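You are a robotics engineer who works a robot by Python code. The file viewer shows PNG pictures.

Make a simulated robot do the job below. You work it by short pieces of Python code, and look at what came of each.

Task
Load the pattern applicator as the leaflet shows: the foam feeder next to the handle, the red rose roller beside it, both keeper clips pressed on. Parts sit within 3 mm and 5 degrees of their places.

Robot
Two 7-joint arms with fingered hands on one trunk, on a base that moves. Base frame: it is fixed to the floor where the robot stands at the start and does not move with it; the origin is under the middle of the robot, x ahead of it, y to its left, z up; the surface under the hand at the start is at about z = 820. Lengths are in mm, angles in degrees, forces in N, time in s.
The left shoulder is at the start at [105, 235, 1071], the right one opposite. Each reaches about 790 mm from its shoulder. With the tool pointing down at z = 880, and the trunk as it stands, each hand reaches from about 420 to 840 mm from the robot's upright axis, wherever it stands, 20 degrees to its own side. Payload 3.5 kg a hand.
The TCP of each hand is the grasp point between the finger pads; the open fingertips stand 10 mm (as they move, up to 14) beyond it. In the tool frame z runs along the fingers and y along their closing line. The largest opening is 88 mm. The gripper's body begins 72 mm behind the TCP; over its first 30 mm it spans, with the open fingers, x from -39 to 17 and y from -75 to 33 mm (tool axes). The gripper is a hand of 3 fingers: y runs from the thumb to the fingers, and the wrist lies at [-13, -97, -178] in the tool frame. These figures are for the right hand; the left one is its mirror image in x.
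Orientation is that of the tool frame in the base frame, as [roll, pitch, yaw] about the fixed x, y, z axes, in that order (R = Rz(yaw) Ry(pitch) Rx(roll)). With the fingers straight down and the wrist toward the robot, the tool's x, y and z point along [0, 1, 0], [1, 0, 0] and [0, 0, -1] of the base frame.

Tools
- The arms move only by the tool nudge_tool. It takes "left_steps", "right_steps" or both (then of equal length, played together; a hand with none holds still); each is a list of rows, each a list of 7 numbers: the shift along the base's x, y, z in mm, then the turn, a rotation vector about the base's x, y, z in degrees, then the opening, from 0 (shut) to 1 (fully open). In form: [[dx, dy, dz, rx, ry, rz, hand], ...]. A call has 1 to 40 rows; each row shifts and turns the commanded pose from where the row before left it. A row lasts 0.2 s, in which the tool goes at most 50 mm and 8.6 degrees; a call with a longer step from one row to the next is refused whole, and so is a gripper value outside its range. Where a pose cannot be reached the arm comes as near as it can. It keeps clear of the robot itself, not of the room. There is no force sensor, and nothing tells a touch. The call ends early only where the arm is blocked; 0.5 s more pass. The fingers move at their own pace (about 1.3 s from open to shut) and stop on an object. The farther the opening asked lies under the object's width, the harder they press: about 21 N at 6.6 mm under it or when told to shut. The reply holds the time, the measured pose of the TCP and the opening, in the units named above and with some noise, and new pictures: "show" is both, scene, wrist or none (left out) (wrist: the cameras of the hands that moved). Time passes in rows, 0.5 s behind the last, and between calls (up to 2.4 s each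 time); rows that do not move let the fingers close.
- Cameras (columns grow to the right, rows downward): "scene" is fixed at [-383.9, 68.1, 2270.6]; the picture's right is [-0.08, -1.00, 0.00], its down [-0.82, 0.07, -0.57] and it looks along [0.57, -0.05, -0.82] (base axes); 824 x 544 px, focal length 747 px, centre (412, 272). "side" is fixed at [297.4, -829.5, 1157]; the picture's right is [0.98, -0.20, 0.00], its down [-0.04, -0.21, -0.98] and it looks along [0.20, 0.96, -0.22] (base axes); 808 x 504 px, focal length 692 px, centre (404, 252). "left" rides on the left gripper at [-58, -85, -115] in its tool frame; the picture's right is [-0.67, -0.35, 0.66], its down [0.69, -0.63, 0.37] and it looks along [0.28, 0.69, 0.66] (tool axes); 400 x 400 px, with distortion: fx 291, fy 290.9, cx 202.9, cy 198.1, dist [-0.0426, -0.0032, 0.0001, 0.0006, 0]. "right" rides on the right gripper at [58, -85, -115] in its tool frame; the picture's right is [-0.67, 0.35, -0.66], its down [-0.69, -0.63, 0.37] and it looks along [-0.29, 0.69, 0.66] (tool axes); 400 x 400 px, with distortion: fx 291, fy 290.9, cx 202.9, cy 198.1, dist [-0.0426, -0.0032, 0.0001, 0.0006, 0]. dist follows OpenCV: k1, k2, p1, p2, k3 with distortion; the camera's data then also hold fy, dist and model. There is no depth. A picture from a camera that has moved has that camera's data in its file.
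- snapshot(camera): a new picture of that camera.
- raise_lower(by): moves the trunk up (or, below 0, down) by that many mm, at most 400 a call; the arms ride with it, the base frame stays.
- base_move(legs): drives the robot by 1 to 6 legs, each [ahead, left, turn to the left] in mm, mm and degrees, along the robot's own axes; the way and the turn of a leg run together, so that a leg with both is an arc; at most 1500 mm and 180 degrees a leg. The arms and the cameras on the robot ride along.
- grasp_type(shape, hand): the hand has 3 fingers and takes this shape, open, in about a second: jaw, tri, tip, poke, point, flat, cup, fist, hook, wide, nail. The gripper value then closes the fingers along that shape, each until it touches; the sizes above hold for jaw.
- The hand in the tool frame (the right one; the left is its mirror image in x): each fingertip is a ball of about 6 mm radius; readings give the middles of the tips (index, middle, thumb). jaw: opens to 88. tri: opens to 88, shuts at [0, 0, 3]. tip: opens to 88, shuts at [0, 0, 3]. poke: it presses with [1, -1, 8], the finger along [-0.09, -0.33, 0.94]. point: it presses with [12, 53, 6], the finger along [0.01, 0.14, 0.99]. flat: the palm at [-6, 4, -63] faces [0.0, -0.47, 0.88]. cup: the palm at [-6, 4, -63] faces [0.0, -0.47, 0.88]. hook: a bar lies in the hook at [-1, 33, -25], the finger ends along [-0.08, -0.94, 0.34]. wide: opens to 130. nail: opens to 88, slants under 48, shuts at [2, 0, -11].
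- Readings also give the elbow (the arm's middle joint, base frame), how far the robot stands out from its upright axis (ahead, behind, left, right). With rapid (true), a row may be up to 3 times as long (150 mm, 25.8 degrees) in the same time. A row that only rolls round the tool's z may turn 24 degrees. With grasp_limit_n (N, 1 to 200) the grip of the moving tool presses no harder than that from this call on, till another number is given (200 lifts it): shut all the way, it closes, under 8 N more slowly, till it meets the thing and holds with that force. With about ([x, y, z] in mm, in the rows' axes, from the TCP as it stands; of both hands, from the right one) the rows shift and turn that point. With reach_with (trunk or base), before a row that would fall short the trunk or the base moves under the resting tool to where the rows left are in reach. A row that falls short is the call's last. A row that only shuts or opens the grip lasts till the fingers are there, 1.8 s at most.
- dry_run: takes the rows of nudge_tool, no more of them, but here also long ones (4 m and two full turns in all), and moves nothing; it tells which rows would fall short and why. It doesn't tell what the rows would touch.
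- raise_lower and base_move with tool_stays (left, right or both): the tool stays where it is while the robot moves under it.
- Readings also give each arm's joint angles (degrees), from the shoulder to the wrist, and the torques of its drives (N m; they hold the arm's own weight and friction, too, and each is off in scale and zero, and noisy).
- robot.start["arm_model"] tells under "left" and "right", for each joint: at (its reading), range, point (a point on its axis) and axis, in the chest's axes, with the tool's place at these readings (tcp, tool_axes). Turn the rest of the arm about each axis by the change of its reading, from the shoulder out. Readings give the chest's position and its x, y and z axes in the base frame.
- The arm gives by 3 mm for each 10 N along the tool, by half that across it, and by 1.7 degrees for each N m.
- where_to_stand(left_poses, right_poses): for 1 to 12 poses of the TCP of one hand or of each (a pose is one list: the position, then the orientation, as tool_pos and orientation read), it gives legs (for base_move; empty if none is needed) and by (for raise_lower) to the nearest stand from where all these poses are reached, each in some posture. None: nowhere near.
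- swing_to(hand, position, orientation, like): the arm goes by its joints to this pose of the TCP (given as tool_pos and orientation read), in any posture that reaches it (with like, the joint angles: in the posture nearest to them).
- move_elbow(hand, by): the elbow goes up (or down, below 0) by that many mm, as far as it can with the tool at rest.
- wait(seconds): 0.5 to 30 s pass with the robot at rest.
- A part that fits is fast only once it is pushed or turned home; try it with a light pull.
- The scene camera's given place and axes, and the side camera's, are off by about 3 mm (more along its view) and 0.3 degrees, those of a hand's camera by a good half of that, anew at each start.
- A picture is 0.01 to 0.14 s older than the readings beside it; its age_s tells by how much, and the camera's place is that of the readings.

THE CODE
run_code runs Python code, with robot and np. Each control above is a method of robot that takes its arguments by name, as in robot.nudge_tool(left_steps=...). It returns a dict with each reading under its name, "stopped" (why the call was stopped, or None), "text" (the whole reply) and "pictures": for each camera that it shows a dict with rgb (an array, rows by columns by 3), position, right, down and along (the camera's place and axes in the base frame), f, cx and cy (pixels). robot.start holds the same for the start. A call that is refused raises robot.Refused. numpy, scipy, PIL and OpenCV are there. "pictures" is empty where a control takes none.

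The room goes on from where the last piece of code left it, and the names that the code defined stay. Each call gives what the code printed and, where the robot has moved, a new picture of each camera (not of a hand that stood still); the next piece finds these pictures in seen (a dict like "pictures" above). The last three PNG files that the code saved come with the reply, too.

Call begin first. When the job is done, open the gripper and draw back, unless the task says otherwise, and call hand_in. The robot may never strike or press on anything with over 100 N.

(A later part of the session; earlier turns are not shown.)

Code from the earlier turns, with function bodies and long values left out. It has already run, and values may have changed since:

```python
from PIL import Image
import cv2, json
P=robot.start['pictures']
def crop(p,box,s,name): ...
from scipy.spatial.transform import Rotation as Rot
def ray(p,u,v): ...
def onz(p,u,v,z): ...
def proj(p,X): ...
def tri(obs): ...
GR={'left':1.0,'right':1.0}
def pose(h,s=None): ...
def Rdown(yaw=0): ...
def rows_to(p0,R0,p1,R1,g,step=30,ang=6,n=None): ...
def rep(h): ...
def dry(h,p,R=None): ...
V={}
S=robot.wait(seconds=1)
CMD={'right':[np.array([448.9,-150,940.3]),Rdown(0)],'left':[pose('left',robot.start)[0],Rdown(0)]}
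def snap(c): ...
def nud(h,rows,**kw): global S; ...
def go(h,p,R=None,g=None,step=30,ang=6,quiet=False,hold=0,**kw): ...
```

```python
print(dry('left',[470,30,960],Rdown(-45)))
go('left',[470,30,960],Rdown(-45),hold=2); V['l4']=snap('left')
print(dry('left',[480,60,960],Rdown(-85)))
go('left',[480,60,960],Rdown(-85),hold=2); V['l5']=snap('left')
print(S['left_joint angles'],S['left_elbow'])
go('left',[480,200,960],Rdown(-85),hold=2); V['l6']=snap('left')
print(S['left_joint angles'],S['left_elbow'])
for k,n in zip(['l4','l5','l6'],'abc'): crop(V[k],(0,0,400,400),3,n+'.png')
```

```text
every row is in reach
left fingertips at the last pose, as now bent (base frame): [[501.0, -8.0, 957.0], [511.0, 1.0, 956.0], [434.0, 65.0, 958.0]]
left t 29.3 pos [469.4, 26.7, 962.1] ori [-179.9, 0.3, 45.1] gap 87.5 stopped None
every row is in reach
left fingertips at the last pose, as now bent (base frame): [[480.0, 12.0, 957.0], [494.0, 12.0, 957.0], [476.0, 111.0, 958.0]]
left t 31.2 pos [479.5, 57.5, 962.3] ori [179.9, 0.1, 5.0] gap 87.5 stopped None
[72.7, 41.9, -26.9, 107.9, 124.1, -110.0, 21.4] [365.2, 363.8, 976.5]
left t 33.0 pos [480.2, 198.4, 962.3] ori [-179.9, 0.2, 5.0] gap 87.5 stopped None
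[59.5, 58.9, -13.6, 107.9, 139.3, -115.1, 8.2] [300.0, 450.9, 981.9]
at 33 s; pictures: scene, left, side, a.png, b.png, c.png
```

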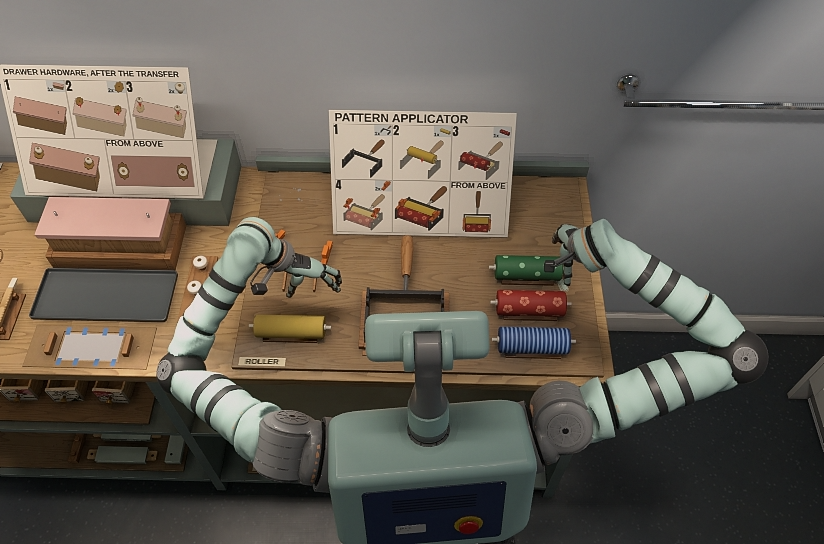

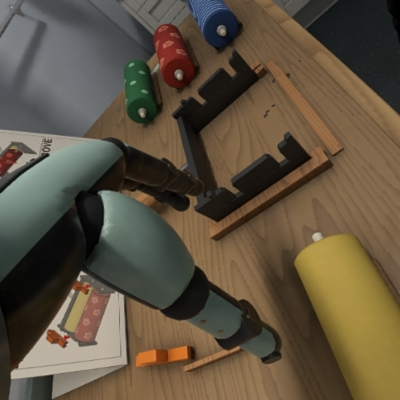

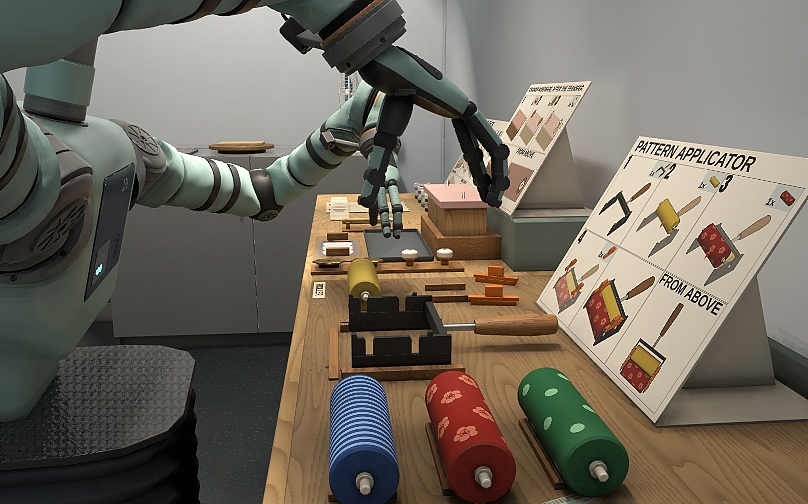

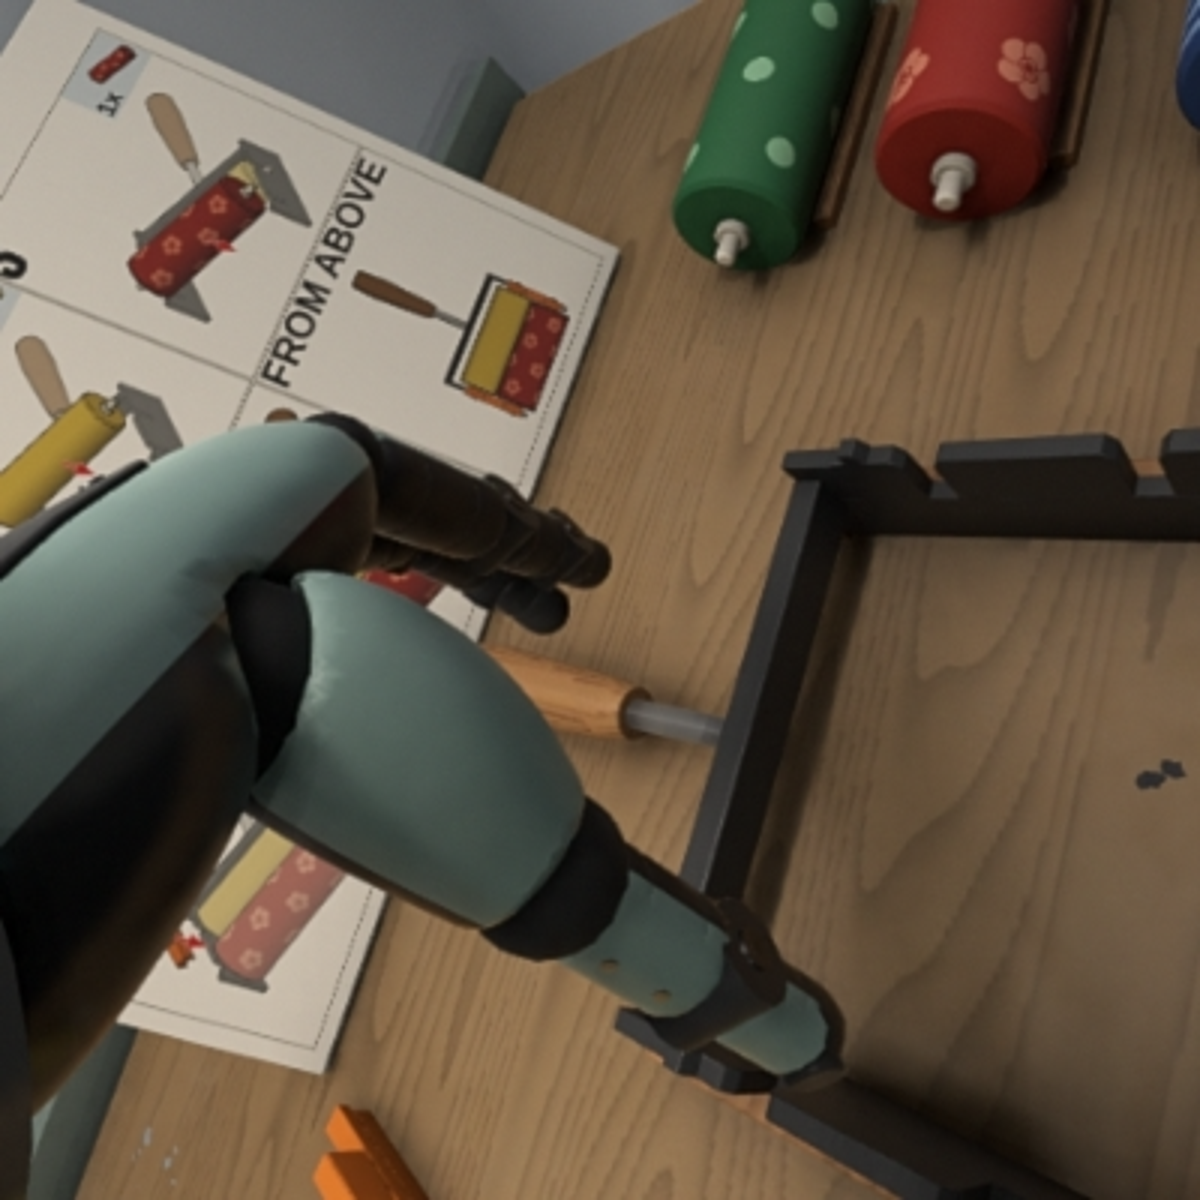

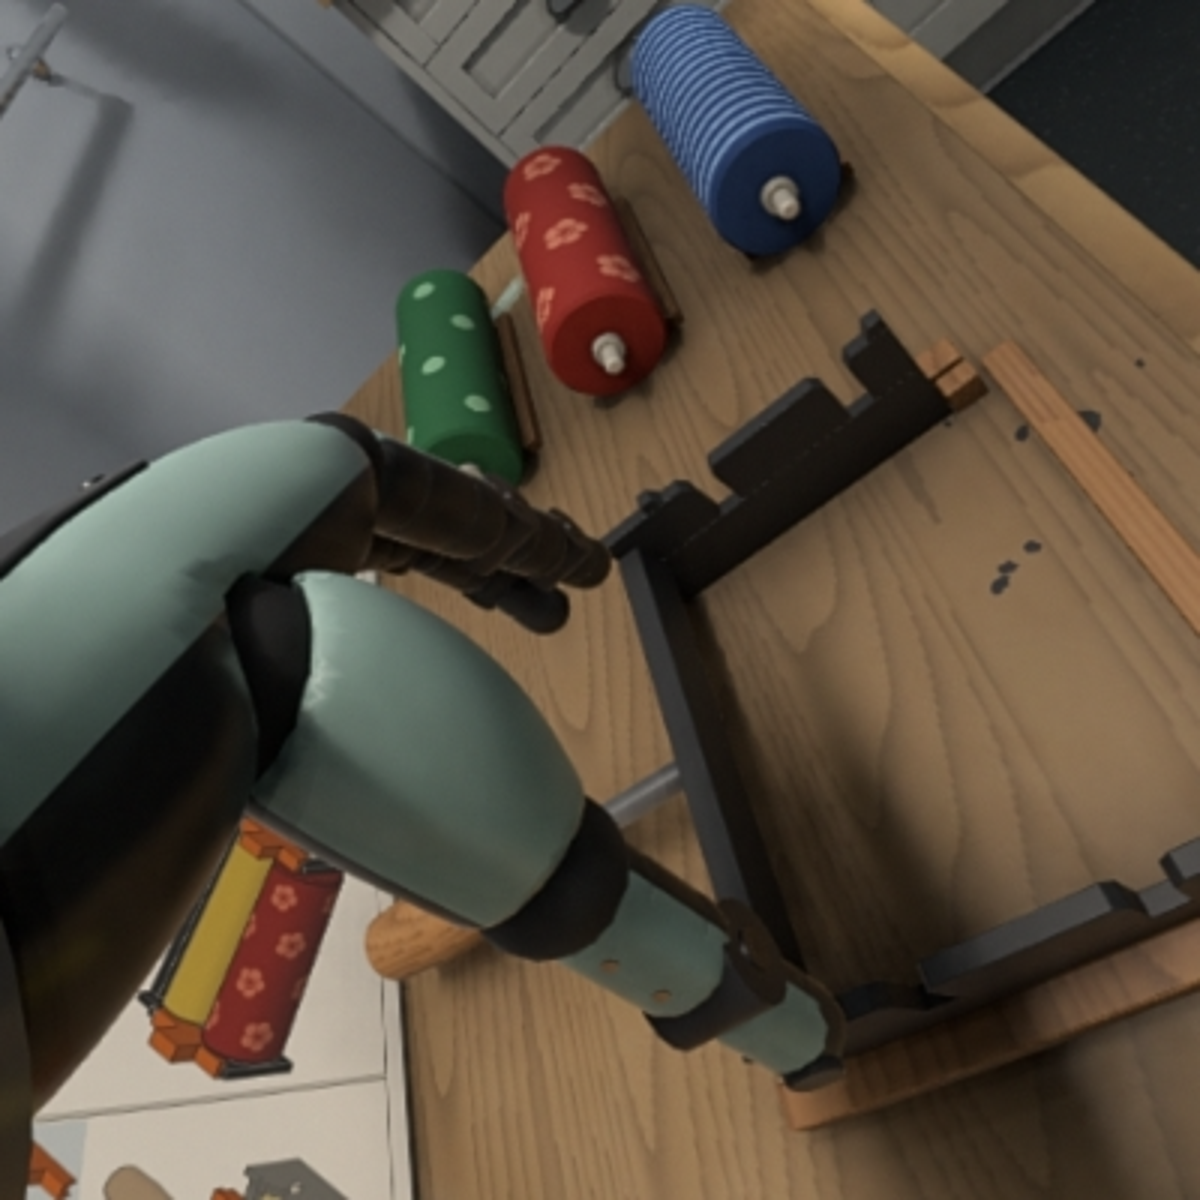

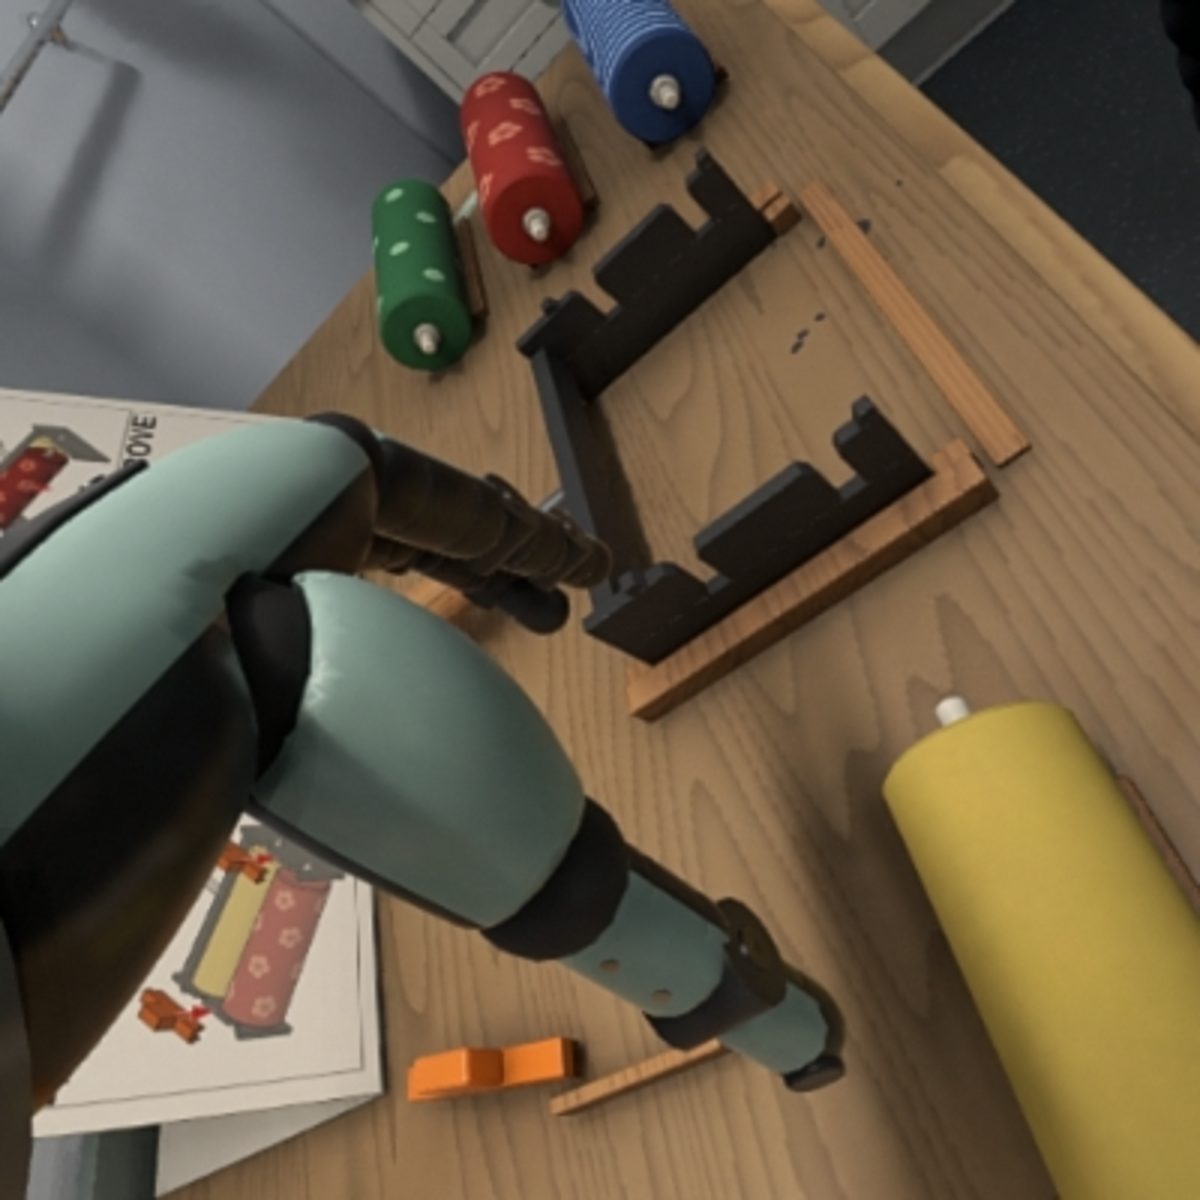

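```python
import pickle
V['r0']=dict(P['right']);V['l0']=dict(P['left']);V['side']=dict(P['side']);V['scene']=dict(P['scene'])
def camof(k): return {'r':'right','l':'left'}[k[0]] if k not in('side','scene') else k
handpolyR=np.array([[200,180],[240,152],[300,130],[400,140],[400,400],[330,290],[250,325],[195,355],[140,375],[120,365],[122,335],[195,285],[215,255],[250,215],[215,218]])
maskR=np.full((400,400),255,np.uint8);cv2.fillPoly(maskR,[handpolyR],0);maskR=cv2.erode(maskR,np.ones((9,9)))
maskL=np.roll(maskR[:,::-1],8,1).copy(); maskL[:,:9]=0
sift=cv2.SIFT_create(contrastThreshold=0.012)
FE={}
def feats(k):
    p=V[k];g=cv2.cvtColor(p['rgb'],cv2.COLOR_RGB2GRAY);s=2
    g=cv2.resize(g,None,fx=s,fy=s,interpolation=cv2.INTER_CUBIC)
    m={'right':maskR,'left':maskL}.get(camof(k)); m=None if m is None else cv2.resize(m,None,fx=s,fy=s,interpolation=cv2.INTER_NEAREST)
    kp,de=sift.detectAndCompute(g,m)
    FE[k]=((np.array([q.pt for q in kp])+0.25)/s,de)   # edge-based px
for k in V: feats(k)
keys=[k for k in V if k!='scene']
bf=cv2.BFMatcher();MT=[]
for i,a in enumerate(keys):
    for b in keys[i+1:]:
        n=0
        for m,m2 in bf.knnMatch(FE[a][1],FE[b][1],k=2):
            if m.distance<0.72*m2.distance:
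                ua=FE[a][0][m.queryIdx];ub=FE[b][0][m.trainIdx]
                X,res=tri([(V[a],*ua),(V[b],*ub)])
                if np.abs(res).max()<3.5 and 300<X[0]<900 and 800<X[2]<1150 and abs(X[1])<700:
                    MT.append((a,m.queryIdx,b,m.trainIdx));n+=1
        if n>15: print(a,b,n,end='; ')
print(len(MT))
```

```text
r1 r2 196; r1 r3 141; r1 r4 93; r1 r5 46; r1 r6 166; r1 r7 30; r1 r8 24; r1 r10 74; r1 l2 42; r1 l3 43; r1 l4 52; r1 l5 23; r1 r0 148; r2 r3 103; r2 r4 133; r2 r5 55; r2 r6 189; r2 r7 35; r2 r8 30; r2 r10 49; r2 l2 69; r2 l3 45; r2 l4 56; r2 l5 32; r2 r0 103; r2 l0 21; r3 r4 20; r3 r6 52; r3 r7 25; r3 r10 160; r3 l2 20; r3 l3 79; r3 l4 89; r3 r0 35; r4 r5 178; r4 r6 234; r4 r7 30; r4 r8 26; r4 l1 22; r4 l2 74; r4 l3 44; r4 l4 46; r4 l5 24; r4 r0 116; r4 l0 35; r5 r6 136; r5 r7 30; r5 l1 39; r5 l2 76; r5 l3 34; r5 l4 21; r5 l6 20; r5 r0 128; r5 l0 48; r6 r7 42; r6 r8 25; r6 r10 16; r6 l2 19; r6 l3 42; r6 l4 45; r6 l5 23; r6 l6 23; r6 r0 215; r6 l0 35; r7 r8 125; r7 r10 28; r7 l2 17; r7 l3 26; r7 l4 16; r7 r0 35; r8 l2 31; r8 l3 61; r8 l5 17; r9 r10 48; r9 l4 17; r10 l3 36; r10 l4 112; r10 r0 22; l1 l2 75; l1 l4 40; l1 l5 27; l1 l6 45; l1 r0 17; l1 l0 191; l2 l3 211; l2 l4 54; l2 l5 54; l2 l6 41; l2 r0 71; l2 l0 136; l3 l4 70; l3 l5 45; l3 r0 42; l3 l0 36; l4 l5 24; l4 l6 28; l4 r0 21; l4 l0 23; l4 side 20; l5 l6 81; l5 l0 24; l6 r0 19; l6 l0 27; r0 l0 33; 6676
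at 33 s; pictures: none, as the robot has not moved
```

```python
from scipy.optimize import least_squares
from scipy.sparse import lil_matrix
par={}
def find(x):
    while par.setdefault(x,x)!=x: x=par[x]
    return x
for a,i,b,j in MT: par[find((a,i))]=find((b,j))
TR={}
for x in list(par): TR.setdefault(find(x),[]).append(x)
tracks=[]
for t in TR.values():
    if len(set(k for k,_ in t))!=len(t): continue
    if len(t)<3 and not any(k=='side' for k,_ in t): continue
    obs=[(k,FE[k][0][i]) for k,i in t]
    X,res=tri([(V[k],*u) for k,u in obs])
    if np.abs(res).max()<5: tracks.append((X,obs))
print(len(tracks), sum(any(k=='side' for k,_ in o) for _,o in tracks))
def adj(p,d):
    # d: 3 shift in camera axes, 3 rot (deg) in camera axes
    M=np.stack([p['right'],p['down'],p['along']],1)
    U,_,Vt=np.linalg.svd(M);M=U@Vt
    M2=M@Rot.from_rotvec(d[3:6],degrees=True).as_matrix()
    q=dict(p);q['position']=np.array(p['position'])+M@d[:3];q['right'],q['down'],q['along']=M2.T
    return q
cams=['right','left','side']
def BA(tracks,keys,extra_iter=30):
    nk=len(keys);nt=len(tracks)
    OB={k:([],[]) for k in keys}
    for ti,(X,obs) in enumerate(tracks):
        for k,u in obs: OB[k][0].append(ti);OB[k][1].append(u)
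    OB={k:(np.array(a,int),np.array(b).reshape(-1,2)) for k,(a,b) in OB.items()}
    o1=18;o2=o1+6*nk
    x0=np.concatenate([np.zeros(o2),np.concatenate([X for X,_ in tracks])])
    sm=np.array([2,2,2,.2,.2,.2]*2+[3,3,5,.3,.3,.3]);sv=np.tile([.3,.3,.3,.07,.07,.07],nk)
    def f(x):
        X=x[o2:].reshape(-1,3);r=[]
        for i,k in enumerate(keys):
            c=cams.index(camof(k));d=x[6*c:6*c+6]+(x[o1+6*i:o1+6*i+6] if k!='side' else 0)
            e=(proj(adj(V[k],d),X[OB[k][0]])-OB[k][1]).ravel()/0.4
            r.append(np.sign(e)*np.sqrt(2*np.log1p(e*e/2)))
        return np.concatenate(r+[x[:o1]/sm,x[o1:o2]/sv])
    m=len(f(x0));J=lil_matrix((m,len(x0)),dtype=int);r=0
    for i,k in enumerate(keys):
        c=cams.index(camof(k))
        for ti in OB[k][0]:
            J[r:r+2,6*c:6*c+6]=1;J[r:r+2,o1+6*i:o1+6*i+6]=1;J[r:r+2,o2+3*ti:o2+3*ti+3]=1;r+=2
    for i in range(o2): J[r+i,i]=1
    from scipy.optimize._numdiff import approx_derivative,group_columns
    from scipy.sparse.linalg import spsolve
    from scipy.sparse import diags
    J=J.tocsr();grp=group_columns(J);x=x0.copy();lam=1e-3
    for it in range(extra_iter):
        r=f(x);Jm=approx_derivative(f,x,sparsity=(J,grp),method='2-point',abs_step=1e-4);H=(Jm.T@Jm).tocsc();g=Jm.T@r
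        for _ in range(8):
            dx=spsolve(H+lam*diags(H.diagonal()+1e-6),-g)
            if (f(x+dx)**2).sum()<(r**2).sum(): x=x+dx;lam/=5;break
            lam*=5
    print('cost',(f(x0)**2).mean(),(f(x)**2).mean())
    return {c:x[6*i:6*i+6] for i,c in enumerate(cams)},{k:x[o1+6*i:o1+6*i+6] for i,k in enumerate(keys)},x[o2:].reshape(-1,3)
import time;t0=time.time()
MOUNT,DV,XS=BA(tracks,keys,20)
np.set_printoptions(precision=2,suppress=True)
print(time.time()-t0,MOUNT)
for k in DV: print(k,DV[k])
m=(XS[:,0]<660)&(XS[:,2]<840);print(np.percentile(XS[m,2],[10,25,50,75,90]))
```

```text
735 36
cost 2.112480173316734 0.4686165638725027
9.708932161331177 {'right': array([-0.82,  0.95,  1.95, -0.19,  0.01,  0.04]), 'left': array([-1.75,  1.25, -1.75, -0.01, -0.08,  0.06]), 'side': array([-0.85, -1.03,  1.51, -0.2 ,  0.17,  0.03])}
r1 [-0.24 -0.89  0.06  0.06 -0.06  0.02]
r2 [-0.05  0.05  0.26  0.04 -0.05 -0.02]
r3 [ 0.06  0.35 -0.27 -0.03 -0.01  0.04]
r4 [-0.3   0.66 -0.23 -0.06  0.01 -0.05]
r5 [ 0.11  0.37  0.48  0.01 -0.11 -0.01]
r6 [-0.35 -0.08 -0.16  0.01  0.   -0.02]
r7 [ 0.36 -0.3   0.06  0.04  0.09  0.02]
r8 [ 0.19  0.07 -0.57 -0.03  0.07 -0.1 ]
r9 [ 0.26 -0.12  0.06  0.02  0.08  0.02]
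r10 [-0.09 -0.1   0.34 -0.07 -0.01  0.08]
l1 [-0.12  0.38 -0.32 -0.02 -0.04 -0.  ]
l2 [ 0.06 -0.    0.26 -0.1   0.05  0.08]
l3 [ 0.31  0.19 -0.1   0.03  0.03  0.05]
l4 [-0.19 -0.23  0.3   0.   -0.02 -0.07]
l5 [-0.02 -0.15 -0.81  0.03 -0.06  0.01]
l6 [0.11 0.09 0.45 0.01 0.09 0.03]
r0 [ 0.01  0.02  0.01 -0.01 -0.03  0.02]
l0 [-0.18 -0.24  0.17  0.05 -0.06 -0.09]
side [0. 0. 0. 0. 0. 0.]
[827.6  831.19 832.26 833.15 834.4 ]
at 33 s; pictures: none, as the robot has not moved
```

```python
def cal(p,c,dv=0):
    return adj(p,MOUNT[c]+dv) if c in MOUNT else p
C={k:cal(V[k],camof(k),DV.get(k,0)) for k in V}
def T(d,s=3):
    X,res=tri([(C[k],u/s,v/s) for k,(u,v) in d.items()]);print(X,np.abs(res).max());return X
a=T({'r1':(466,522),'r2':(570,671),'r3':(313,425),'l3':(866,493),'l4':(784,466)})
b=T({'r1':(475,533),'r2':(581,685),'r3':(329,441),'l3':(882,480),'l4':(787,452)})
c=T({'r4':(316,348),'r5':(515,513),'l2':(677,609)})
d=T({'r4':(328,365),'r5':(523,524),'l2':(692,599)})
def rect(p,O,ex,ey,xr,yr,s=6,gam=1):
    xs=np.arange(xr[0],xr[1],1/s)+.5/s;ys=np.arange(yr[1],yr[0],-1/s)-.5/s
    A,B=np.meshgrid(xs,ys);X=np.array(O)+A[...,None]*np.array(ex)+B[...,None]*np.array(ey)
    uv=proj(p,X.reshape(-1,3)).reshape(*A.shape,2).astype(np.float32)-0.5
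    im=cv2.remap(p['rgb'],uv[...,0],uv[...,1],cv2.INTER_CUBIC)
    if gam!=1: im=(255*(im/255.)**gam).astype(np.uint8)
    return np.ascontiguousarray(im)
def ticks(im,xr,yr,s,step=10,lab='',sx=1):
    im=im.copy()
    for x in range(int(np.ceil(xr[0]/step))*step,int(xr[1]),step):
        u=int(round((x-xr[0])*s));im[::4,u]=(0,255,255);cv2.putText(im,str(sx*x),(u+2,im.shape[0]-4),0,.35,(255,255,255),1)
    for y in range(int(np.ceil(yr[0]/step))*step,int(yr[1]),step):
        v=min(int(round((yr[1]-y)*s)),im.shape[0]-1);im[v,::4]=(0,255,255);cv2.putText(im,str(y),(2,v-2),0,.35,(255,255,255),1)
    cv2.putText(im,lab,(40,14),0,.5,(255,255,0),1);return im
def sheet(ims,nc,name):
    while len(ims)%nc: ims=ims+[np.zeros_like(ims[0])]
    Image.fromarray(np.vstack([np.hstack(ims[i:i+nc]) for i in range(0,len(ims),nc)])).save(name)
z=(a[2]+b[2]+c[2]+d[2])/4
xr=(390,550);yr=(-100,-60)
sheet([ticks(rect(C[k],[0,0,z],[1,0,0],[0,1,0],xr,yr,5,.6),xr,yr,5,lab=k) for k in ['r1','r2','r3','l3','l4','l5','l6','r0']],2,'a.png')
yr=(50,90)
sheet([ticks(rect(C[k],[0,0,z],[1,0,0],[0,1,0],xr,yr,5,.6),xr,yr,5,lab=k) for k in ['r4','r5','r7','r8','l2','l5','l6','r6']],2,'b.png')
```

```text
[511.   -77.7  883.03] 0.5
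[511.24 -82.9  882.19] 0.8
[530.89  87.4  882.4 ] 0.2
[532.88  82.64 879.06] 0.4
at 33 s; pictures: a.png, b.png
```

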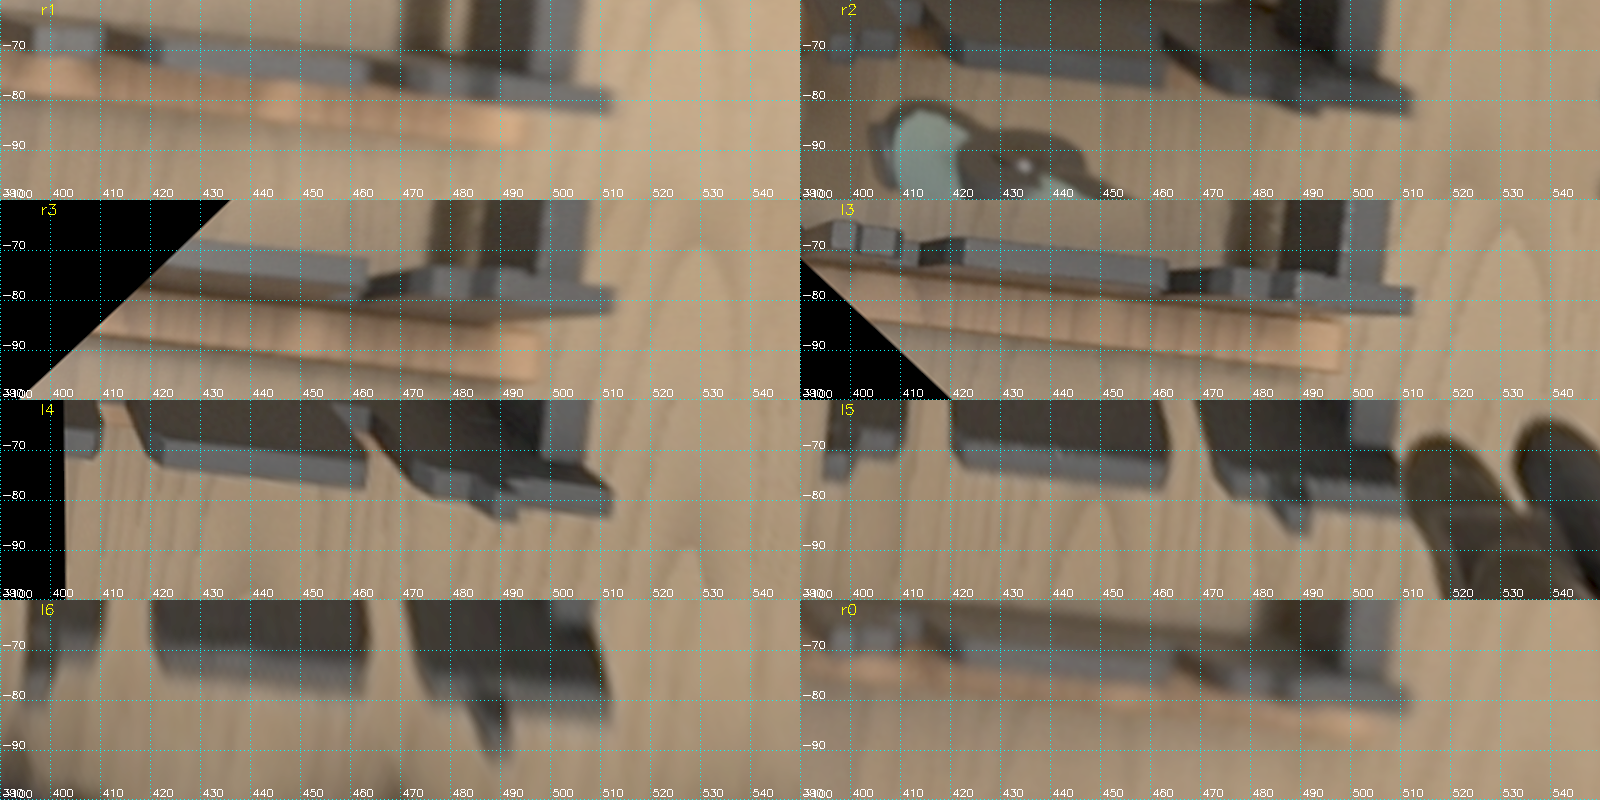

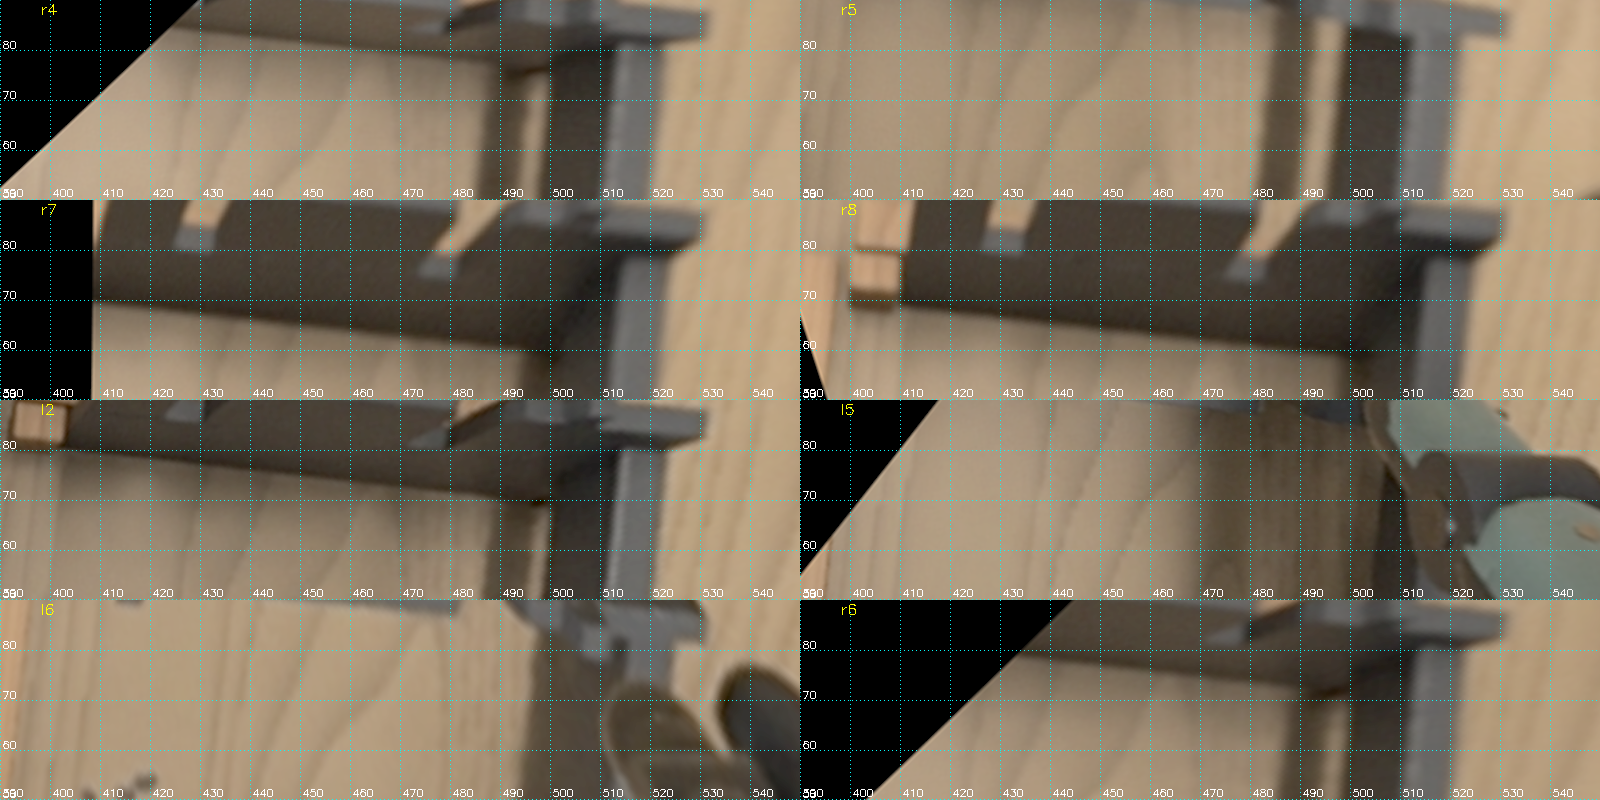

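```python
FY=-6.5
def axes(yaw):
    a=np.radians(yaw);return np.array([np.cos(a),np.sin(a),0]),np.array([-np.sin(a),np.cos(a),0])
fx,fy=axes(FY);ez=np.array([0,0,1.])
F0=np.array([521.3,2.5,0])-79*fx   # provisional
print(F0)
xr=(-45,85);z=882.4
yr=(-95,-70)
A=[ticks(rect(C[k],F0+z*ez,fx,fy,xr,yr,6,.6),xr,yr,6,5,lab=k) for k in ['r1','r2','r3','l3','l4','l5']]
yr=(70,95)
B=[ticks(rect(C[k],F0+z*ez,fx,fy,xr,yr,6,.6),xr,yr,6,5,lab=k) for k in ['r4','r5','r7','r8','l2','l5']]
sheet(A+B,2,'a.png')
yr=(828,895)
A=[ticks(rect(C[k],F0+y*fy,fx,ez,xr,yr,6,.6),xr,yr,6,5,lab=k+' '+str(y)) for k,y in [('side',-86),('side',80.5),('l6',-80.5),('l6',86),('l5',-80.5),('r8',80.5)]]
sheet(A,2,'b.png')
```

```text
[442.81  11.44   0.  ]
at 33 s; pictures: a.png, b.png
```

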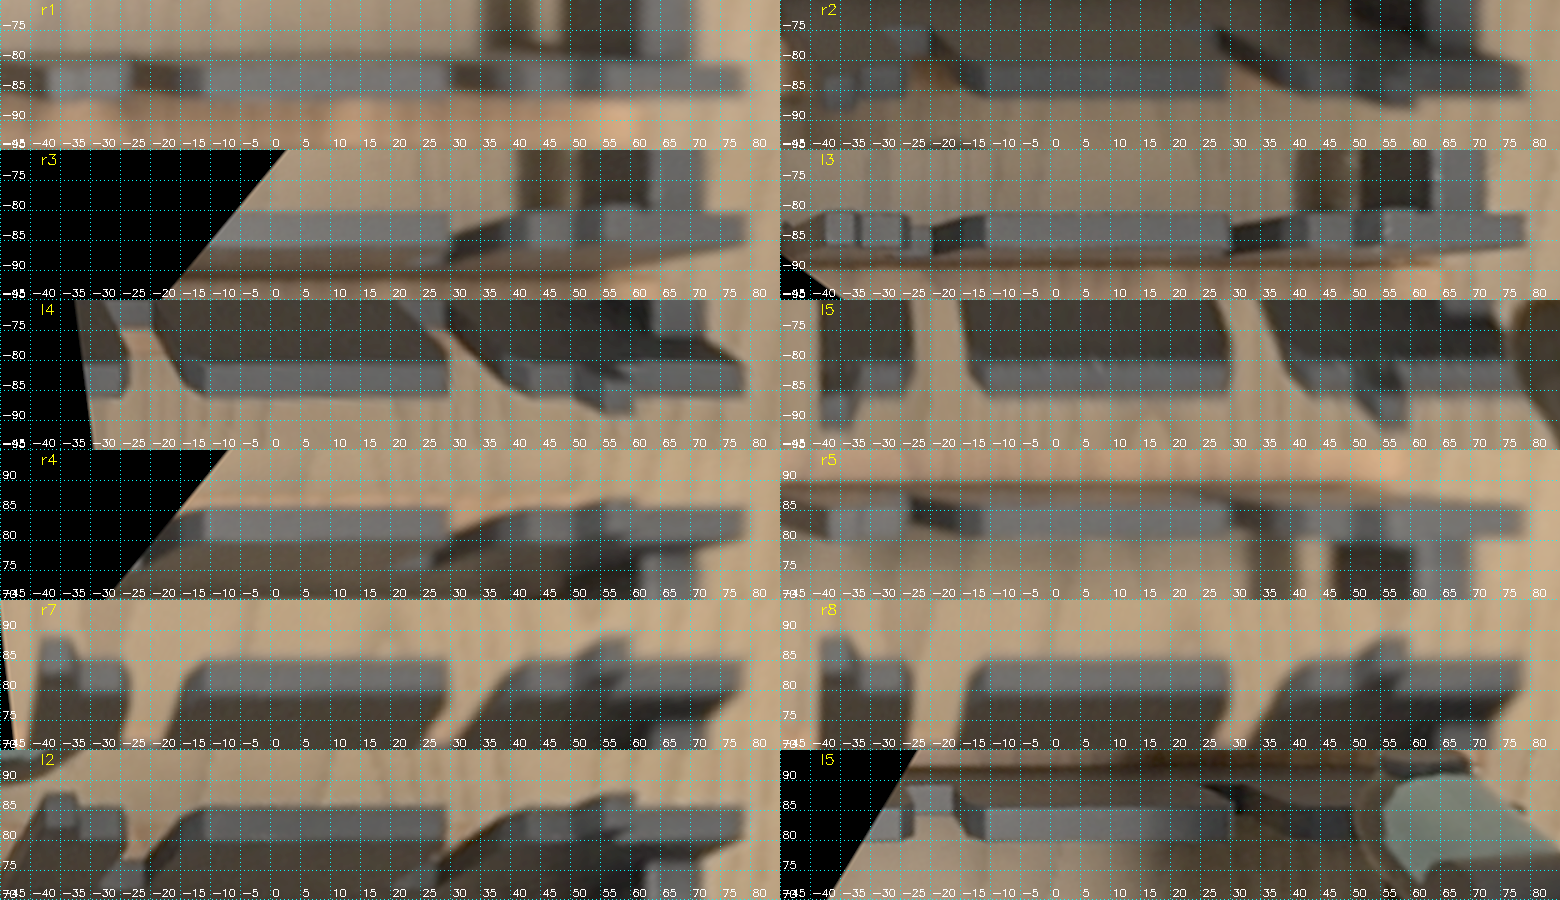

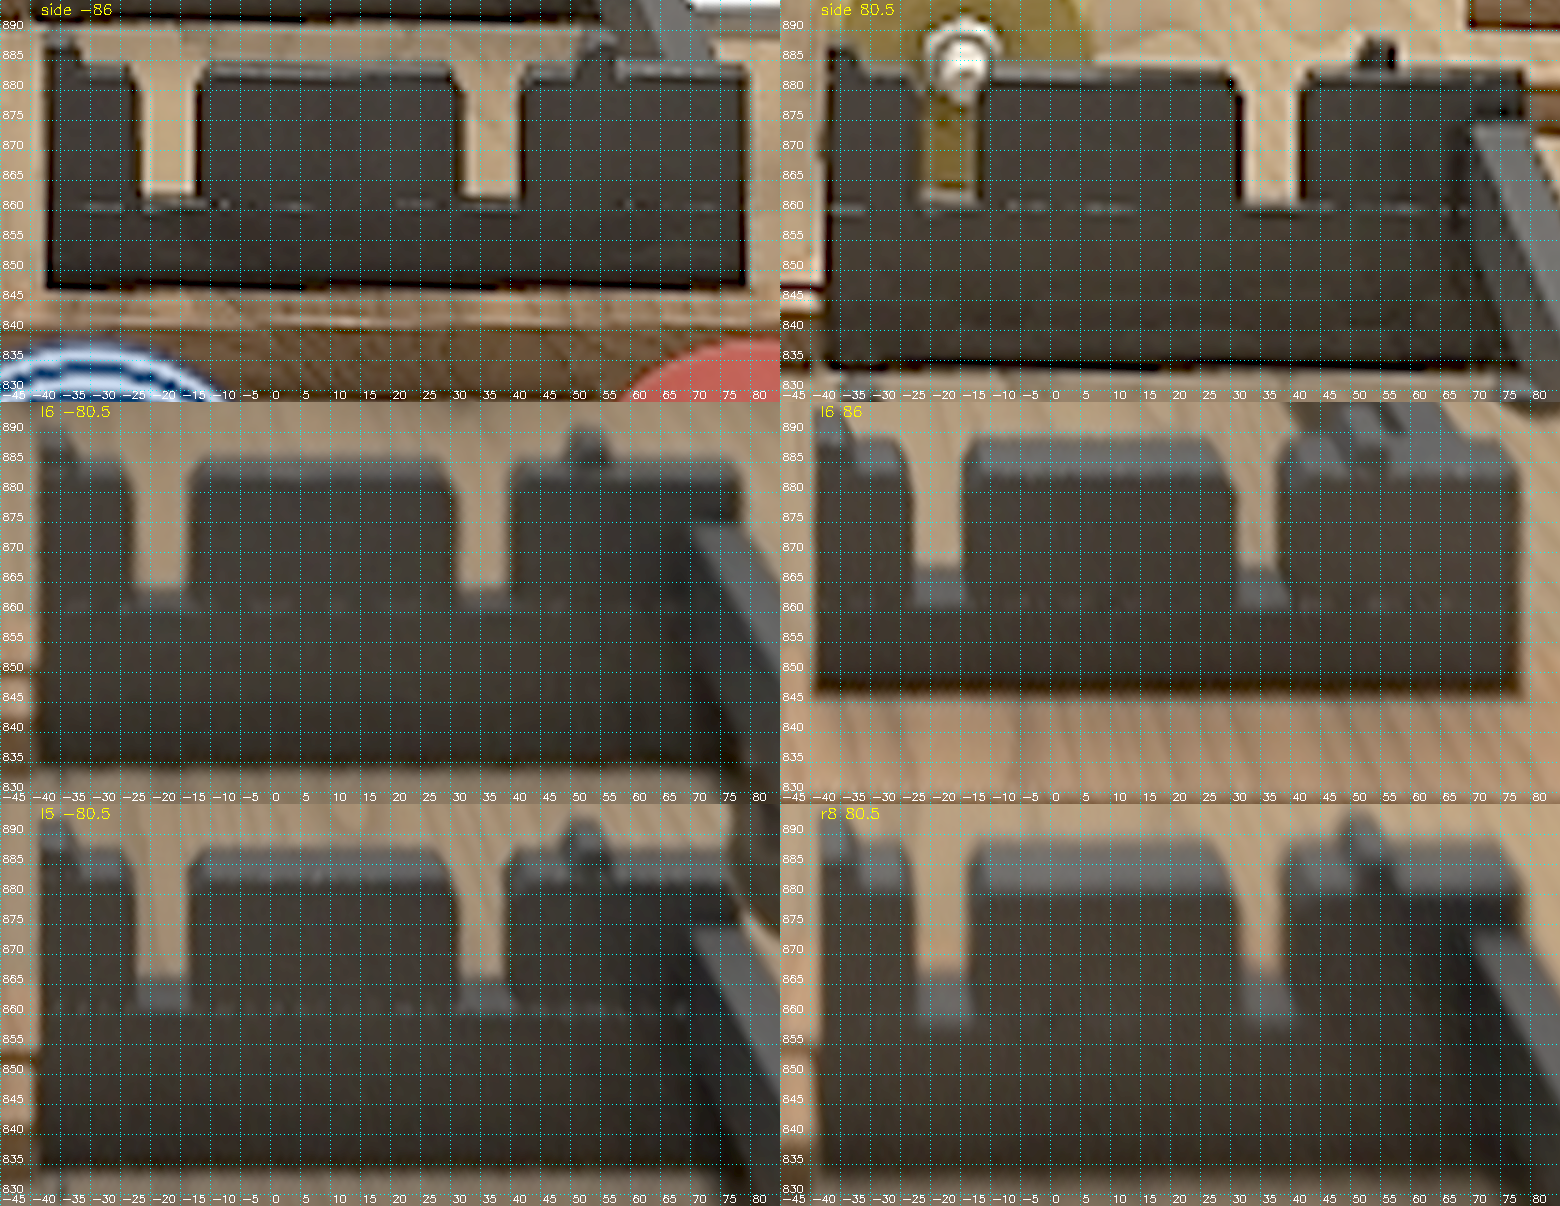

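```python
F0=F0-0.35*fy
def rays(p,uv):
    uv=np.array(uv,float).reshape(-1,2)
    if 'dist' in p:
        K=np.array([[p['f'],0,p['cx']],[0,p['fy'],p['cy']],[0,0,1]])
        xy=cv2.undistortPoints(uv[:,None],K,np.array(p['dist']))[:,0]
    else: xy=(uv-[p['cx'],p['cy']])/p['f']
    d=xy[:,:1]*p['right']+xy[:,1:]*p['down']+p['along']
    return np.tile(p['position'],(len(d),1)),d/np.linalg.norm(d,axis=1)[:,None]
def cmask(rgb,col):
    h=cv2.cvtColor(rgb,cv2.COLOR_RGB2HSV).astype(int);H,Sa,Va=h[...,0],h[...,1],h[...,2]
    if col=='y': return (H>=20)&(H<=32)&(Sa>125)&(Va>45)
    if col=='r': return ((H<=8)|(H>=172))&(Sa>105)&(Va>40)
    if col=='o': return (H>=5)&(H<=16)&(Sa>185)&(Va>70)
def outline(p,col,near,hm=None,s=3):
    im=cv2.resize(p['rgb'],None,fx=s,fy=s,interpolation=cv2.INTER_CUBIC)
    m=cv2.morphologyEx(cmask(im,col).astype(np.uint8),cv2.MORPH_OPEN,np.ones((5,5)))
    cs,_=cv2.findContours(m,cv2.RETR_EXTERNAL,cv2.CHAIN_APPROX_NONE)
    cs=[c[:,0] for c in cs if len(c)>60]
    if not cs: return np.zeros((0,2))
    uv=(np.vstack(cs)[::4]+.5)/s;H,W=p['rgb'].shape[:2]
    uv=uv[(uv[:,0]>2)&(uv[:,1]>2)&(uv[:,0]<W-2)&(uv[:,1]<H-2)]
    if hm is not None: uv=uv[hm[uv[:,1].astype(int),uv[:,0].astype(int)]>0]
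    if len(uv)==0: return uv
    o,d=rays(p,uv);return uv[np.abs(cylres(near,o,d))<6]
def axis(q):
    a,e=np.radians(q[3]),np.radians(q[4]);return np.array([-np.sin(a)*np.cos(e),np.cos(a)*np.cos(e),np.sin(e)])
def cylres(q,o,d):
    c=np.array(q[:3]);ax=axis(q);R,Hh=q[5],q[6]
    def sdf(t):
        X=o+d*t[:,None]-c;h=X@ax;r=np.linalg.norm(X-h[:,None]*ax,axis=1)
        a=r-R+1;b=np.abs(h)-Hh+1
        return np.minimum(np.maximum(a,b),0)+np.hypot(np.maximum(a,0),np.maximum(b,0))-1
    t=((c-o)*d).sum(1);lo=t-120;hi=t+120
    for i in range(32):
        m1=lo+(hi-lo)*.382;m2=lo+(hi-lo)*.618;w=sdf(m1)<sdf(m2);hi=np.where(w,m2,hi);lo=np.where(w,lo,m1)
    return sdf((lo+hi)/2)
def fitcyl(views,col,q0,fix=(),it=2):
    q=np.array(q0,float);free=[i for i in range(7) if i not in fix]
    for _ in range(it):
        O=[];D=[];UV=[]
        for p,hm in views:
            uv=outline(p,col,q,hm);UV.append(uv)
            if len(uv): o,d=rays(p,uv);O.append(o);D.append(d)
        O=np.vstack(O);D=np.vstack(D)
        def f(x): qq=q.copy();qq[free]=x;return cylres(qq,O,D)
        r=least_squares(f,q[free],loss='cauchy',f_scale=.5,diff_step=None,x_scale=1,jac='3-point');q[free]=r.x
    print('cyl',q,'med',np.median(np.abs(r.fun)),len(r.fun));return q
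HM=lambda k:{'right':maskR,'left':maskL}.get(camof(k))
QF=fitcyl([(C[k],HM(k)) for k in ['l0','l1','l2','l3','l6','r7','r8','r5']],'y',[452,265,860,-3,0,25,73])
QR=fitcyl([(C[k],HM(k)) for k in ['r1','r2','r3','r4','r6','r9','r10','l4','l5','l6']],'r',[470,-265,860,-3,0,26,73])
def cylviews(q,ks,end,name=None,s=7):
    ax=axis(q);e2=np.cross(ax,ez);e2/=np.linalg.norm(e2);xr=(60,100);yr=(-15,15)
    return [ticks(rect(p,q[:3],end*ax,-end*e2,xr,yr,s),xr,yr,s,5,lab=k) for k,p in ks]
sheet(cylviews(QF,[(k,C[k]) for k in ['l1','l2','l3','r5','r7']],-1)+cylviews(QF,[(k,C[k]) for k in ['l0']],1)+cylviews(QR,[(k,C[k]) for k in ['r2','r3','r4','l4','r10']],1)+cylviews(QR,[(k,C[k]) for k in ['side']],-1),4,'a.png')
```

```text
cyl [459.32 261.6  858.34  -6.8   -1.13  24.71  74.45] med 0.2455482091371266 1249
cyl [ 470.86 -273.87  861.76   -6.11    1.07   27.9    74.11] med 0.41862577391957767 1506
at 33 s; pictures: a.png
```

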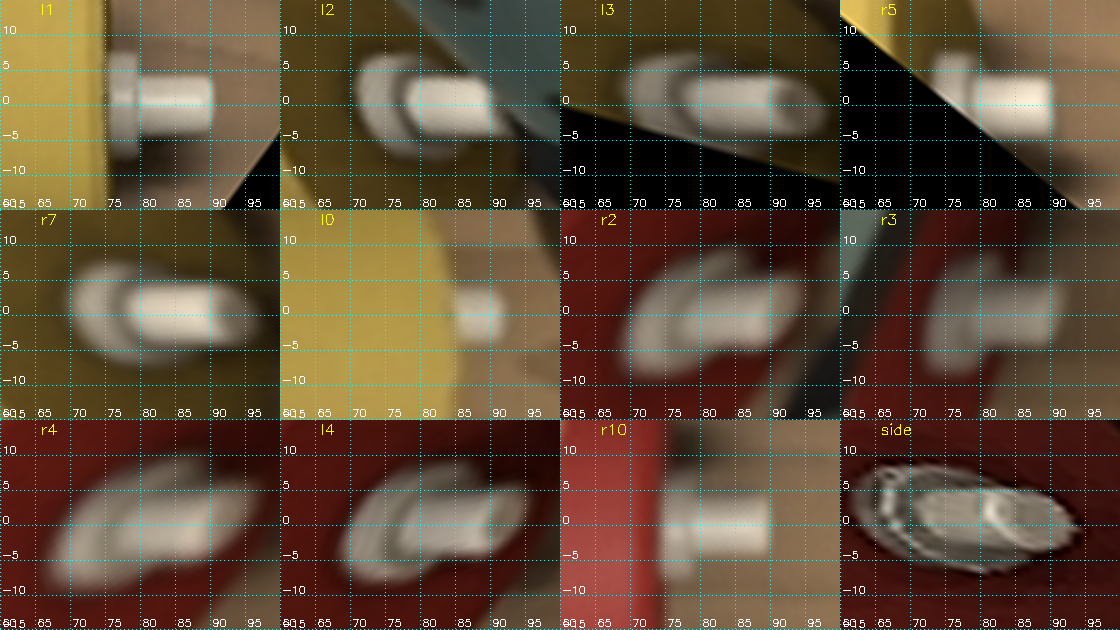

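```python
def Rt(yaw,tilt):  # tilt>0: fingers point forward
    return Rot.from_euler('z',yaw,degrees=True)*Rot.from_euler('y',-tilt,degrees=True)*Rdown(0)
def FP(x,y,z): return F0+x*fx+y*fy+z*ez
def p6(p,R): return [*map(float,p),*map(float,R.as_euler('xyz',degrees=True))]
def dryseq(h,seq):
    p0,R0=CMD[h];rows=[]
    for p,R in seq:
        rows+=rows_to(p0,R0,p,R,GR[h],150,25);p0,R0=np.array(p,float),R
    return robot.dry_run(**{h+'_steps':rows})['text']
print(Rt(FY,35).as_matrix())
print(dryseq('left',[([459,262,960],Rdown(-6.5)),([459,262,858],Rdown(-6.5)),([459,262,960],Rdown(-6.5)),(FP(35.6,0,960),Rt(FY,35)),(FP(35.6,0,865),Rt(FY,35))]))
print(dryseq('right',[([471,-274,960],Rdown(-6.5)),([471,-274,861],Rdown(-6.5)),([471,-274,960],Rdown(-6.5)),(FP(-18,0,960),Rt(FY,35)),(FP(-18,0,865),Rt(FY,35))]))
print(robot.where_to_stand(left_poses=[p6([459,262,858],Rdown(-6.5)),p6(FP(35.6,0,865),Rt(FY,35)),p6(FP(35.6,0,930),Rt(FY,35))],right_poses=[p6([471,-274,861],Rdown(-6.5)),p6(FP(-18,0,865),Rt(FY,35))])['text'])
```

```text
[[ 0.11  0.81  0.57]
 [ 0.99 -0.09 -0.06]
 [ 0.    0.57 -0.82]]
every row is in reach
left fingertips at the last pose, as now bent (base frame): [[518.0, -5.0, 893.0], [521.0, 9.0, 893.0], [437.0, 9.0, 837.0]]
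right hand would fall short: row 4, 5, 6 (row 4: joint 3, 4 at its end (1 is at the shoulder); short by 48.0 mm and 6.0 degrees; another posture of the arm reaches the last pose; with reach_with the robot looks for a place from which the rows are in reach)
right fingertips at the last pose, as now bent (base frame): [[467.0, 14.0, 891.0], [467.0, 0.0, 891.0], [385.0, 18.0, 836.0]]
legs: []
by: 0.0
at 33 s; pictures: scene, side
```

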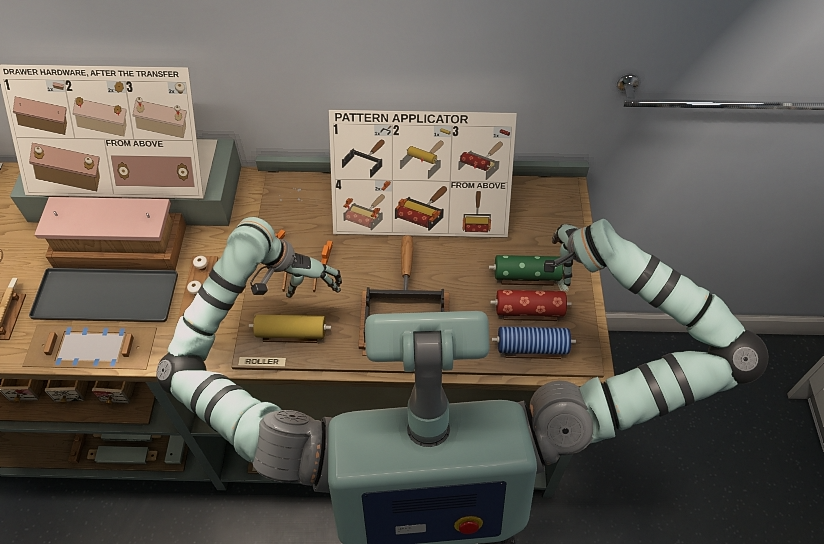

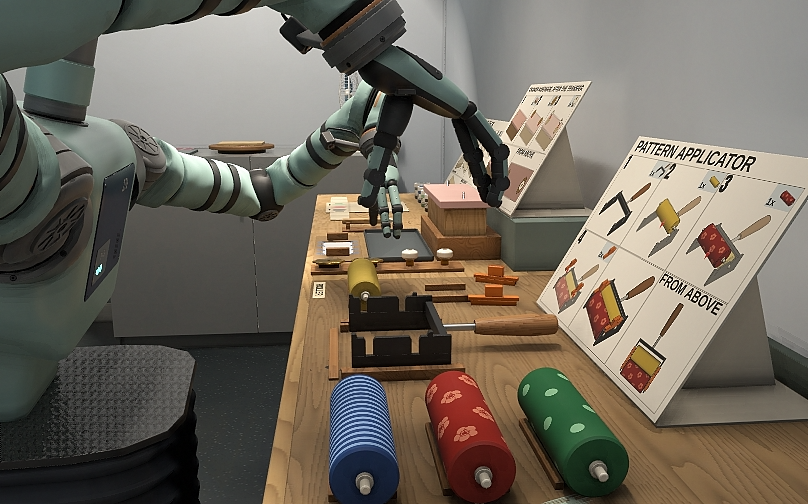

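```python
def csnap(c): 
    p=snap(c); return cal(p,c)
def fine(h,p,R=None,n=2,tol=0.35,**kw):
    R=CMD[h][1] if R is None else R
    for i in range(n):
        pm,Rm=pose(h);e=np.array(p)-pm;er=(R*Rm.inv()).as_rotvec(degrees=True)
        if np.abs(e).max()<tol and np.abs(er).max()<0.2: break
        nud(h,[[*map(float,e),*map(float,er),GR[h]],[0,0,0,0,0,0,GR[h]]])
    rep(h)
go('left',[459.3,261.6,930],Rdown(-6.7),g=0.85,hold=2)
print(S['left_joint angles'],S['left_elbow'],S['left_fingertips'])
C['l7']=csnap('left')
QF=fitcyl([(C[k],HM(k)) for k in ['l0','l1','l2','l3','l6','l7','r7','r8','r5']],'y',[459.3,261.6,858,-6.7,0,25,75],fix=(4,5,6))
crop(C['l7'],(0,0,400,400),3,'a.png')
```

```text
left t 36.4 pos [459.2, 261.2, 932.4] ori [179.8, -0.1, 83.5] gap 73.9 stopped None
[43.4, 77.9, -11.6, 136.1, 97.3, -104.2, 85.9] [214.7, 515.2, 1022.3] [[-5.0, 43.2, 2.6], [9.0, 42.5, 3.2], [-0.5, -45.0, 2.7]]
cyl [459.6  261.53 857.39  -6.34   0.    25.    75.  ] med 0.34988132304761166 1487
at 36 s; pictures: scene, left, side, a.png
```

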